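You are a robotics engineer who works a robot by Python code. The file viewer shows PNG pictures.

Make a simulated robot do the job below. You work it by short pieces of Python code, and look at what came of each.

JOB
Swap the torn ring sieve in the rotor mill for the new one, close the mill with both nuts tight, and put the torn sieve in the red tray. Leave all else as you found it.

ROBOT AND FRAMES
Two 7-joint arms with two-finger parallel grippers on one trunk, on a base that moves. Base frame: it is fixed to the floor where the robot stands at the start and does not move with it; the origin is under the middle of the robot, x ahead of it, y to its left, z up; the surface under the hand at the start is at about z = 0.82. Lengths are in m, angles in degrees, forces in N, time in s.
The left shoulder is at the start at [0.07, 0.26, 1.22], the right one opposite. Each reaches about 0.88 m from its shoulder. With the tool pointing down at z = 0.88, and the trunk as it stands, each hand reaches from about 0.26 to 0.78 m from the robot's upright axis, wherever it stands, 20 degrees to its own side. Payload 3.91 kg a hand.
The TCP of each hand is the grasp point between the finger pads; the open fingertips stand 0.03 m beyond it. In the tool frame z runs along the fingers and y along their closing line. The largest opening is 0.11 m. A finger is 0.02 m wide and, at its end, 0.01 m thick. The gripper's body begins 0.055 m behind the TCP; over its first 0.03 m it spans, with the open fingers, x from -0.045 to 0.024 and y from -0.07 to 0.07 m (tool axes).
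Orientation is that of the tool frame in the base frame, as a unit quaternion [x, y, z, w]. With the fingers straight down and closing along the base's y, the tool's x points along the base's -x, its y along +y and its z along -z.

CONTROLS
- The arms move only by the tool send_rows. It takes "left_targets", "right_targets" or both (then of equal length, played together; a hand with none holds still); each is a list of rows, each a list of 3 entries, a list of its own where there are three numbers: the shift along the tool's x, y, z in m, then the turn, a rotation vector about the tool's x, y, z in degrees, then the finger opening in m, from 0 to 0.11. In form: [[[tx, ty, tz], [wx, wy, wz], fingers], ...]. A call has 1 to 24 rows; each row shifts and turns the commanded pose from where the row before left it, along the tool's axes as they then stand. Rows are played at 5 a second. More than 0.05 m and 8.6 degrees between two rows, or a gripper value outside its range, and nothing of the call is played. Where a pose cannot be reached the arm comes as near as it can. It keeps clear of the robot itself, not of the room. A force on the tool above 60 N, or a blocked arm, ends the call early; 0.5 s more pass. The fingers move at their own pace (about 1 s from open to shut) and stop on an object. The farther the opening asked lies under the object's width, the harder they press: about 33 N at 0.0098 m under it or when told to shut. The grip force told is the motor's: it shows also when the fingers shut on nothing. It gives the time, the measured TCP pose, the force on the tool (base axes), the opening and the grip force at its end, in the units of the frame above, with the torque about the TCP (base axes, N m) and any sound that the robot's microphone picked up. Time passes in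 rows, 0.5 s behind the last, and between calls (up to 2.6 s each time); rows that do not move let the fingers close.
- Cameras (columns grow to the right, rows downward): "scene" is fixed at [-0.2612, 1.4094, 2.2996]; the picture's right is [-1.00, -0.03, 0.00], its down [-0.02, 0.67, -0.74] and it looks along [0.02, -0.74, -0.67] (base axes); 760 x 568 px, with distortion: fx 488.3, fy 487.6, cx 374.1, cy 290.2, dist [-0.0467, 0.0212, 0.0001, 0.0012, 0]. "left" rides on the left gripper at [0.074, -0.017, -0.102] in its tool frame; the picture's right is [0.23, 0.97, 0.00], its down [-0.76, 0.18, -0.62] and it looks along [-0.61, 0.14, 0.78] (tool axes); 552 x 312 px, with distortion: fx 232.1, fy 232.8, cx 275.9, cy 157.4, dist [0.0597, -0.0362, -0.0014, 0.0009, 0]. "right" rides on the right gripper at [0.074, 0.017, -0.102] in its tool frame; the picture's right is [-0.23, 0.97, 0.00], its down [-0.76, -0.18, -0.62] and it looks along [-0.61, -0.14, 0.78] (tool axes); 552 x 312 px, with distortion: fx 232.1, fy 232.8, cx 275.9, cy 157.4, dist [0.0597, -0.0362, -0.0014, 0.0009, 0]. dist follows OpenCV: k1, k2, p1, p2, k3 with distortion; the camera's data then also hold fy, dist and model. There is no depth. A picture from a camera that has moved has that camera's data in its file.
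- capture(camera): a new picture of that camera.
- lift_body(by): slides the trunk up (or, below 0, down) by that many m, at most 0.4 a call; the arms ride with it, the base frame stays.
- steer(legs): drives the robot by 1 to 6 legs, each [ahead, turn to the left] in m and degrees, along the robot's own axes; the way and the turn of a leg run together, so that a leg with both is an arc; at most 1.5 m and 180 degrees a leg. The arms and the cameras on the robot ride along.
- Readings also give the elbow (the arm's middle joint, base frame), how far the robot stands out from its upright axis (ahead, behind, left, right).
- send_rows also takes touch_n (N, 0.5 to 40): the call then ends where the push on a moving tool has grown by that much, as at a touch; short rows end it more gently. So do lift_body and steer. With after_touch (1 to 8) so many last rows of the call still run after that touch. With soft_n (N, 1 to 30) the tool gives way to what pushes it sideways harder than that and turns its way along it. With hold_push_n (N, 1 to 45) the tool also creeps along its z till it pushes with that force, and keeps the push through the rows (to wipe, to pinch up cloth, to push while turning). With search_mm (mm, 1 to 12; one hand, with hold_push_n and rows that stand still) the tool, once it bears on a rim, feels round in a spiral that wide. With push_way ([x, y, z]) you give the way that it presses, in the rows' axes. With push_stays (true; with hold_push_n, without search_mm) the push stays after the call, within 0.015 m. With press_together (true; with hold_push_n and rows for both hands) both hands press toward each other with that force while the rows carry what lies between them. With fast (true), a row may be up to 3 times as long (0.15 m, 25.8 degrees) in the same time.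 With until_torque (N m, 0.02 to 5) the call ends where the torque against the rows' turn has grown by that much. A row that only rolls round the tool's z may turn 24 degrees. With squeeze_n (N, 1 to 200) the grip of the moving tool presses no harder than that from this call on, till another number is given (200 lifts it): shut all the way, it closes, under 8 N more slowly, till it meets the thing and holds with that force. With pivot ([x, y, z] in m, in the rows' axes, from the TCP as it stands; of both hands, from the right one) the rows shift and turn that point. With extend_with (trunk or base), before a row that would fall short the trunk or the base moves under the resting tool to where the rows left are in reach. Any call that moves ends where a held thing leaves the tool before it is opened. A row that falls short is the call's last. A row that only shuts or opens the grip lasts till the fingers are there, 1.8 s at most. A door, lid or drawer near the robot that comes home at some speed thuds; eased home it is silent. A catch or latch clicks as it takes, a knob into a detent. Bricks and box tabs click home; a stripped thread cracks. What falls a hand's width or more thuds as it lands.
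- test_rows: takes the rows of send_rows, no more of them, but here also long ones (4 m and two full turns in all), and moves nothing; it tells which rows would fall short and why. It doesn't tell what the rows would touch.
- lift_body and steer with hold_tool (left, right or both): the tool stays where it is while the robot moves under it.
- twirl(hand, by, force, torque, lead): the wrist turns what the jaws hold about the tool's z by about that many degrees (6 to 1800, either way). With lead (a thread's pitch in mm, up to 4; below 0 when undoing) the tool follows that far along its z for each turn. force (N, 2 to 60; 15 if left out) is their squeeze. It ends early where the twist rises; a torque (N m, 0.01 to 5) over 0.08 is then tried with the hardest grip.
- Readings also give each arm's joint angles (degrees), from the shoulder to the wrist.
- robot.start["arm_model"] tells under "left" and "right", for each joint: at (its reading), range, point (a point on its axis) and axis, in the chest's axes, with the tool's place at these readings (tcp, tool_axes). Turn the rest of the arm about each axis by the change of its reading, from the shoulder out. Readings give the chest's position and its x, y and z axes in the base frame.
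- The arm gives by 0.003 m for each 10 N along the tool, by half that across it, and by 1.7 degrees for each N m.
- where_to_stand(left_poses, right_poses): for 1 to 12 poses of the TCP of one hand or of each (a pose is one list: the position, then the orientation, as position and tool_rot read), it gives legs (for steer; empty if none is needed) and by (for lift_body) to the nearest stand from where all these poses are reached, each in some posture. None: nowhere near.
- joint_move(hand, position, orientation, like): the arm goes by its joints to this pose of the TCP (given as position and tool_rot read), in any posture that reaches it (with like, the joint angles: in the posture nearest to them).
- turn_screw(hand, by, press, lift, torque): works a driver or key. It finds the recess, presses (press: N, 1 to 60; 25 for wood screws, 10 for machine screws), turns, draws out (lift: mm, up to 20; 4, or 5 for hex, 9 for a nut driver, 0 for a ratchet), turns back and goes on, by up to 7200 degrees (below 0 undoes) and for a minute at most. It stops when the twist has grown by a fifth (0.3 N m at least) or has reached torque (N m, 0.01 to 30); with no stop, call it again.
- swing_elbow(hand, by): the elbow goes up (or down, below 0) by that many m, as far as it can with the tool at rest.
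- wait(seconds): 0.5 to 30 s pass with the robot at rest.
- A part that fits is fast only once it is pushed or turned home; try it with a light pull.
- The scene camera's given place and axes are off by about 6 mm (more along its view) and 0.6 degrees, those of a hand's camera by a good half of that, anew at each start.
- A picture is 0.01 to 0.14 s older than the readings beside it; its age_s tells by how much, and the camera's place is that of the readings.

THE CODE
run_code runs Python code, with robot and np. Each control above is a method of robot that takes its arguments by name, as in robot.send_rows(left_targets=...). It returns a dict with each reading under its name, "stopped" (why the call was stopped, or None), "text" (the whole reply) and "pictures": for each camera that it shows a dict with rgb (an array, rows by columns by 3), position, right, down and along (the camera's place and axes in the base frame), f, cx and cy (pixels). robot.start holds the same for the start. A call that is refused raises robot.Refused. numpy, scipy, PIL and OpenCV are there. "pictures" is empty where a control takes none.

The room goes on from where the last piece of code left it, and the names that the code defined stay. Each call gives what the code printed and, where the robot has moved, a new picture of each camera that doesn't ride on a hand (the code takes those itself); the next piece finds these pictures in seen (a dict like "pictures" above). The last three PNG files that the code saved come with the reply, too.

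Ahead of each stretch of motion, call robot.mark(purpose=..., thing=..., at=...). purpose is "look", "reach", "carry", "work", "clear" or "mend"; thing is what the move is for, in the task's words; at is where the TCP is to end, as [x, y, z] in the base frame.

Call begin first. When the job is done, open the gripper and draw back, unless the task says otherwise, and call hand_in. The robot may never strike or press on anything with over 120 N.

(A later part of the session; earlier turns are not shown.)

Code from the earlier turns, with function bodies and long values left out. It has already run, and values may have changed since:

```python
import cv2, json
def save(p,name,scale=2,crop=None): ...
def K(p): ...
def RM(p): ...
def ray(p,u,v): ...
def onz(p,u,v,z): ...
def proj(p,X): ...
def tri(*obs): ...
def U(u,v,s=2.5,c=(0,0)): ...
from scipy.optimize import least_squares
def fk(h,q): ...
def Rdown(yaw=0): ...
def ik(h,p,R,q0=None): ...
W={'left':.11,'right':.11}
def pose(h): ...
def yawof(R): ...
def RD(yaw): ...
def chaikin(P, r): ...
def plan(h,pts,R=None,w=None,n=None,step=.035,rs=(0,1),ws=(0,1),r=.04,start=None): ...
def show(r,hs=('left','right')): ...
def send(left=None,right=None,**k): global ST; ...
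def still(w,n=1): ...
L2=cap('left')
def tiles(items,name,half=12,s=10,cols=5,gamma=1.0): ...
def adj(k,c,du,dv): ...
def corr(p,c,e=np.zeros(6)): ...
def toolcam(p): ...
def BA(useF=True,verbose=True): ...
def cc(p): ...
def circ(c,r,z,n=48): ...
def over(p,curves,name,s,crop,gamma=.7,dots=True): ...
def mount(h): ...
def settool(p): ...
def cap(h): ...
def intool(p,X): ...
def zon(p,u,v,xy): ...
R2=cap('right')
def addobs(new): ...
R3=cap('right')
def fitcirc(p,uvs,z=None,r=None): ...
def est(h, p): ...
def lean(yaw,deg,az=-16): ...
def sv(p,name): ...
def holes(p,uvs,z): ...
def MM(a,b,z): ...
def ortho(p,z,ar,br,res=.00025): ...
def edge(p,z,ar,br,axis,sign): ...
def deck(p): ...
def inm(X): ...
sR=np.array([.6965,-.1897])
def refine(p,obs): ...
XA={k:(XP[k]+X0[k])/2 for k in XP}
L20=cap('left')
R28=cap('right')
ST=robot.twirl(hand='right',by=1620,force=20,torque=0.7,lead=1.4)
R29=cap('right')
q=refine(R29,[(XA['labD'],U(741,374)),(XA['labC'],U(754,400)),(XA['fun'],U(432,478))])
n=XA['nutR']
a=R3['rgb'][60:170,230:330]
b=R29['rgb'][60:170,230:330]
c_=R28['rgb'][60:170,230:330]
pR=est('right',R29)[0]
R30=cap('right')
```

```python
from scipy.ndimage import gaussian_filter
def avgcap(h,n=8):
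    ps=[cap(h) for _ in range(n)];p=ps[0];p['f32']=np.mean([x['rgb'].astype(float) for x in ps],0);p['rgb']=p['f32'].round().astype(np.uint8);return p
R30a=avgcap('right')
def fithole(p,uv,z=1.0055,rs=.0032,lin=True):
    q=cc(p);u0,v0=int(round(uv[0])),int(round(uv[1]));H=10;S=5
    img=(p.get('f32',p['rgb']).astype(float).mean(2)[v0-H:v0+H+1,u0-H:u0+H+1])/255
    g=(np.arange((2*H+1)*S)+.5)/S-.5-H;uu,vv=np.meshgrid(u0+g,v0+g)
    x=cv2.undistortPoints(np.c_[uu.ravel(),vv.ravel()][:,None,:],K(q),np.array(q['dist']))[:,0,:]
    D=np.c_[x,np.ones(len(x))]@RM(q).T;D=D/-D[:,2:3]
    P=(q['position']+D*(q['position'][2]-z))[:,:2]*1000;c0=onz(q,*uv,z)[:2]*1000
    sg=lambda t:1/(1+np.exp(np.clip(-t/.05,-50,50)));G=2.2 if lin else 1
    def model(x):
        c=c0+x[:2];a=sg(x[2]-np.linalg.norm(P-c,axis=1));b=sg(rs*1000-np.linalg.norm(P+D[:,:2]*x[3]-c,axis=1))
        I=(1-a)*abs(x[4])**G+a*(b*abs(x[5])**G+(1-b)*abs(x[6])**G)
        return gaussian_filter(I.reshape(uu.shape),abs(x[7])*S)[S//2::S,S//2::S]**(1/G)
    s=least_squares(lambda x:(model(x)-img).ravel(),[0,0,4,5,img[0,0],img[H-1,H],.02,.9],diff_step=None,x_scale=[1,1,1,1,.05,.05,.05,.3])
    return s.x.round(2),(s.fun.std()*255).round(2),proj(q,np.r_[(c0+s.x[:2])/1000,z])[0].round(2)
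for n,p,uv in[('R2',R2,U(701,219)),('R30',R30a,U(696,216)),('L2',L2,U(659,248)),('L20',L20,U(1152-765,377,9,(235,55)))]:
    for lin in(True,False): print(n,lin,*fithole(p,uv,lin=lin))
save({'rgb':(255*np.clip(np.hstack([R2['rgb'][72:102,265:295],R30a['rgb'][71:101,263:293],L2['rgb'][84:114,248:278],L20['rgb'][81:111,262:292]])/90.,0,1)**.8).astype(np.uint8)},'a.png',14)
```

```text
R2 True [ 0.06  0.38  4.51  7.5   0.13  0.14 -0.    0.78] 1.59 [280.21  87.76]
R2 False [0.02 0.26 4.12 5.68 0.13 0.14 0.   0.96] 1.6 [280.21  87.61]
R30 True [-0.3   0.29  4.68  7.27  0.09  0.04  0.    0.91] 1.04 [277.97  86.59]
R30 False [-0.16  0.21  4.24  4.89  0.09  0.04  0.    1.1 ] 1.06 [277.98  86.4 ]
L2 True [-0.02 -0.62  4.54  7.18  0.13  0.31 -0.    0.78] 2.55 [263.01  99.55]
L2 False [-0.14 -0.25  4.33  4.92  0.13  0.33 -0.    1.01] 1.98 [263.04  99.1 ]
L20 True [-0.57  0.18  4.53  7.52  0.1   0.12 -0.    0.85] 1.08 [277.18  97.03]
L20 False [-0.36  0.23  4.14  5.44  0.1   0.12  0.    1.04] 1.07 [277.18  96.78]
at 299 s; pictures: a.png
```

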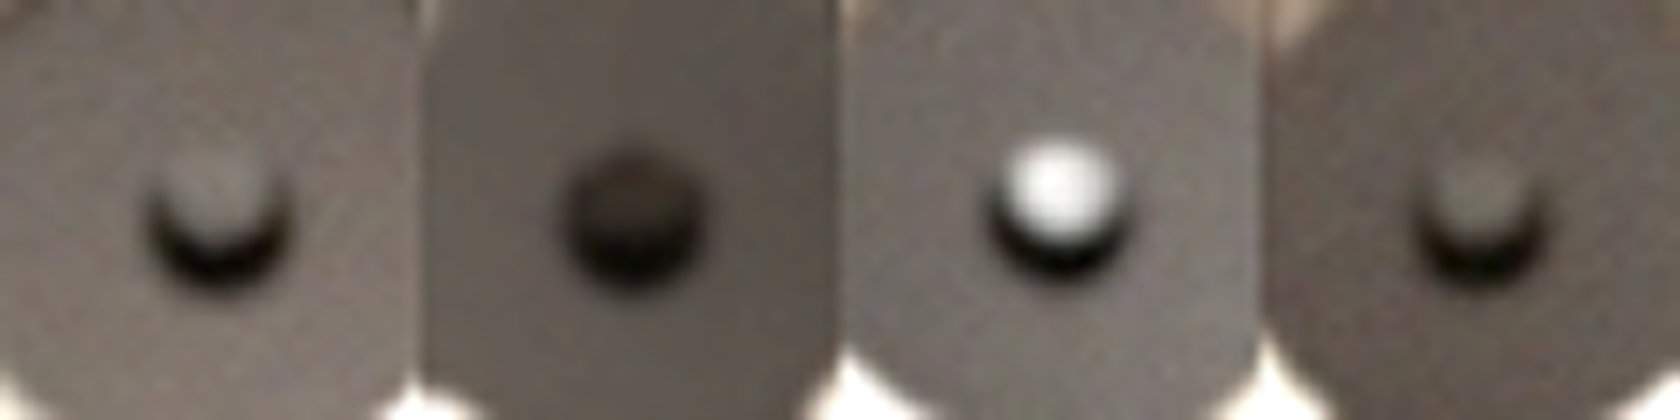

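```python
robot.mark(purpose='clear',thing='rotor mill',at=[.68,-.35,1.12])
b=plan('right',[[.68,-.35,1.12]],165,w=.11,step=.035)
print(robot.test_rows(right_targets=b)['text'])
send(right=b)
R31=avgcap('right',4);L22=avgcap('left',4)
over(cc(R31),[circ(XA['nutR'],.0043,1.0053,10),circ(XA['nutL'],.0043,1.0053,10),circ(XA['fun'],.0185,1.014,24)],'r.png',4,(0,0,400,280),.6)
save(L22,'l.png',2);save(cap('scene'),'s.png',5,(0,200,260,420))
```

```text
every row is in reach
t 301.2 stopped: None
right [0.6786, -0.3502, 1.1179] yaw 164.7 z [ 0.003  0.006 -1.   ] F [-0.3, -0.6, 0.2] T [0.01, -0.01, 0.02] w 0.109 g 0.0 q [135.9, 45.5, -125.9, 114.9, -76.2, 27.3, -11.9]
  > right joints allow a turn about the tool's z of: [180.0, -160.0]
at 301 s; pictures: scene, r.png, l.png, s.png
```

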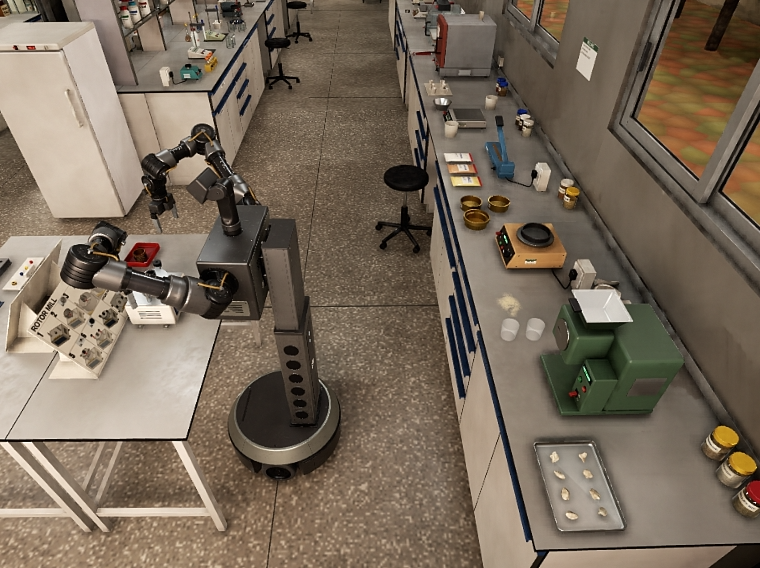

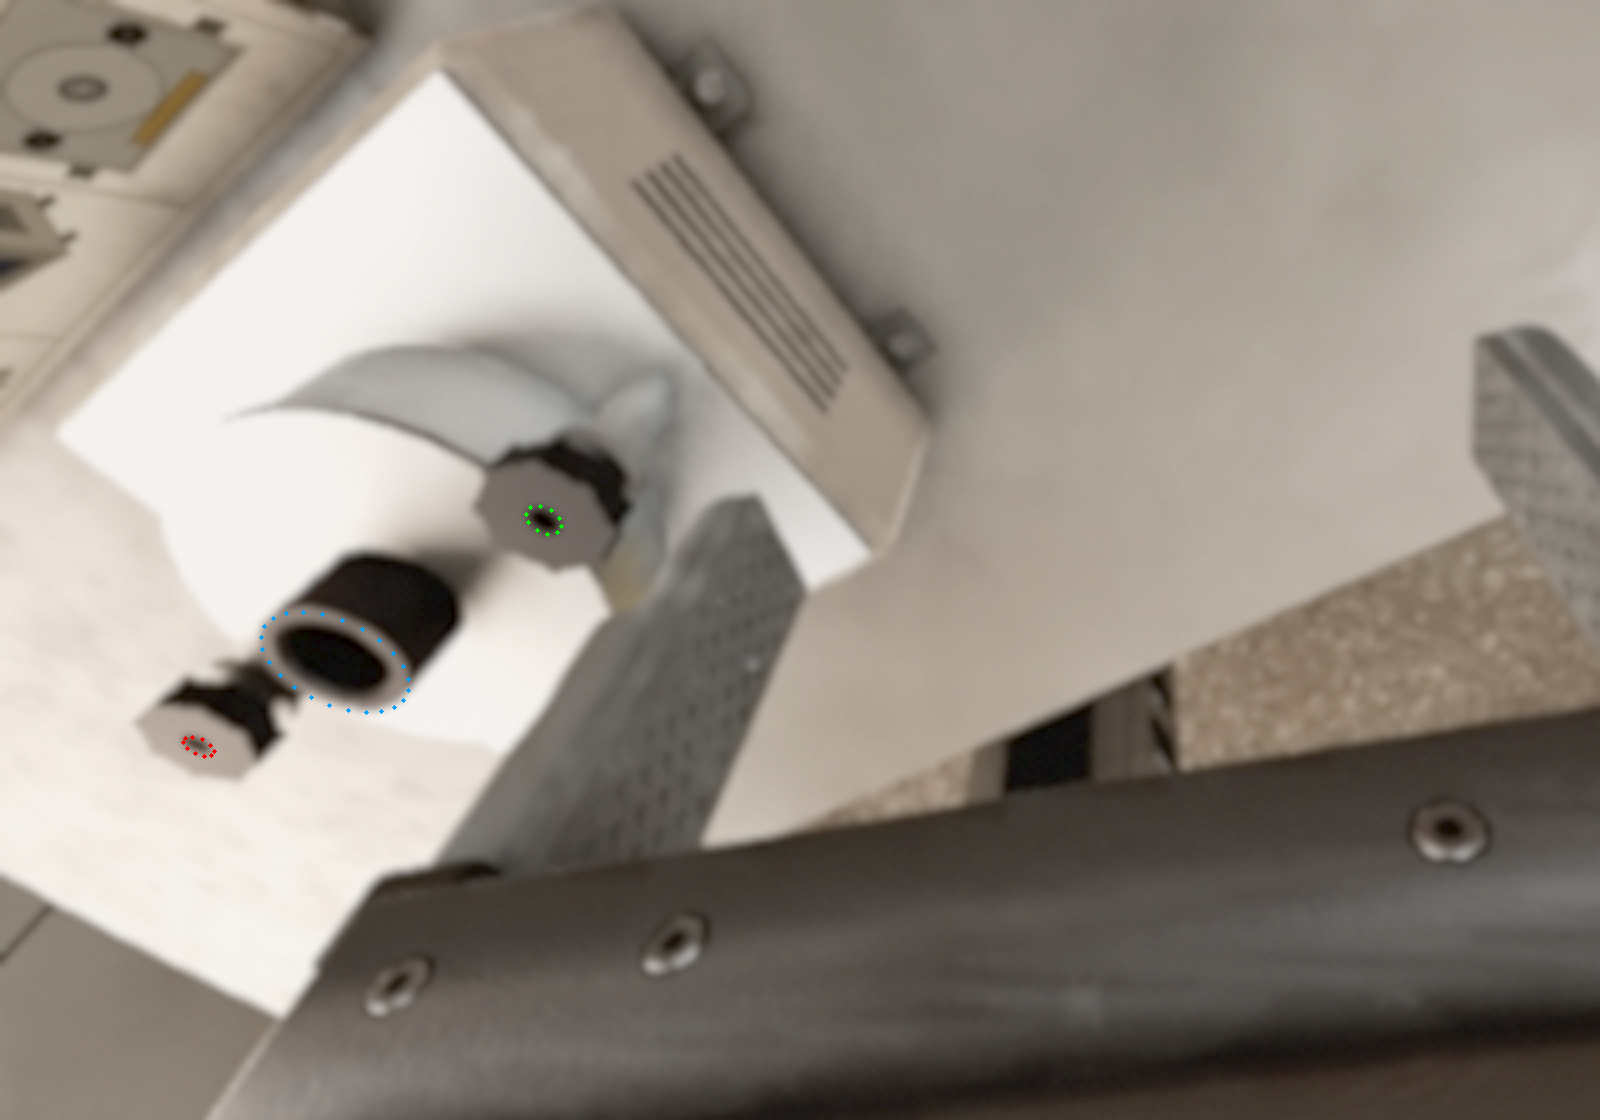

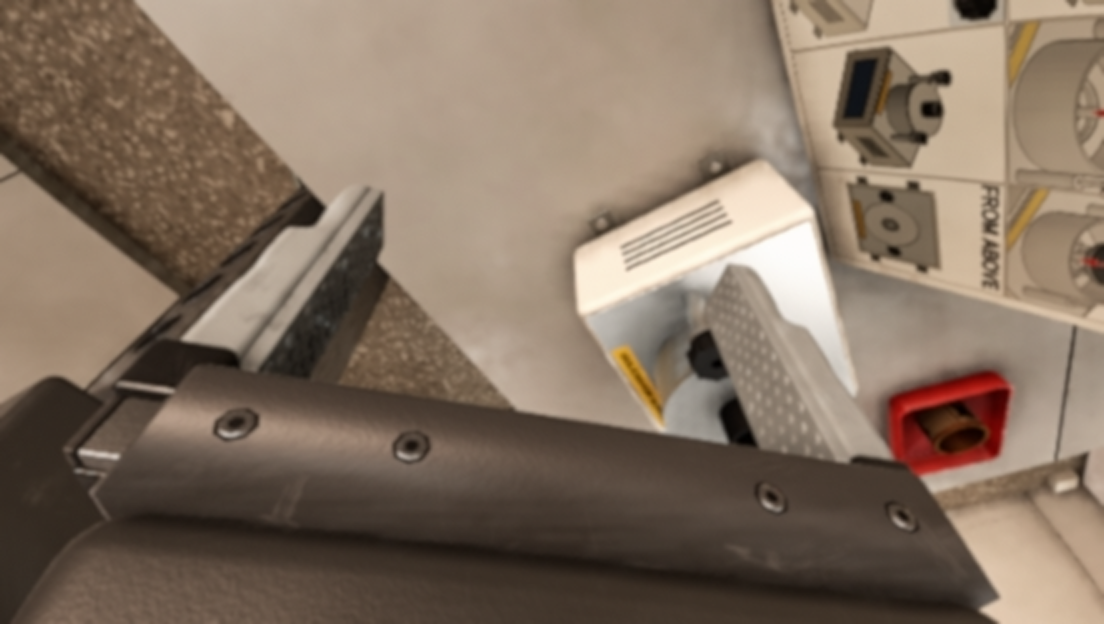

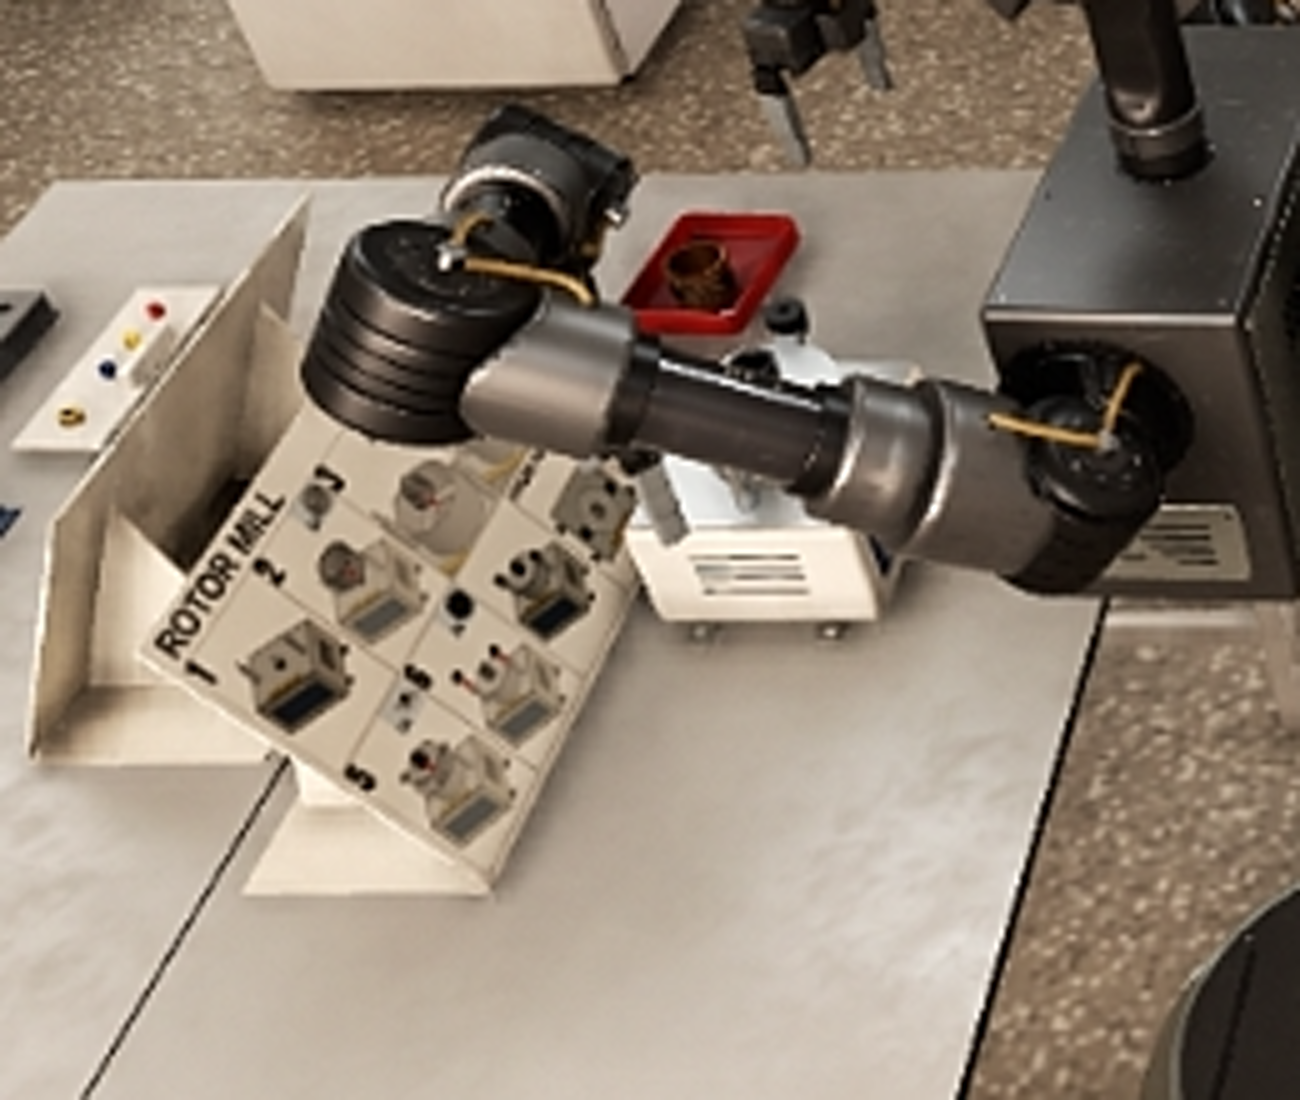

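Request:
hand_in()

```text
Handed in.
```

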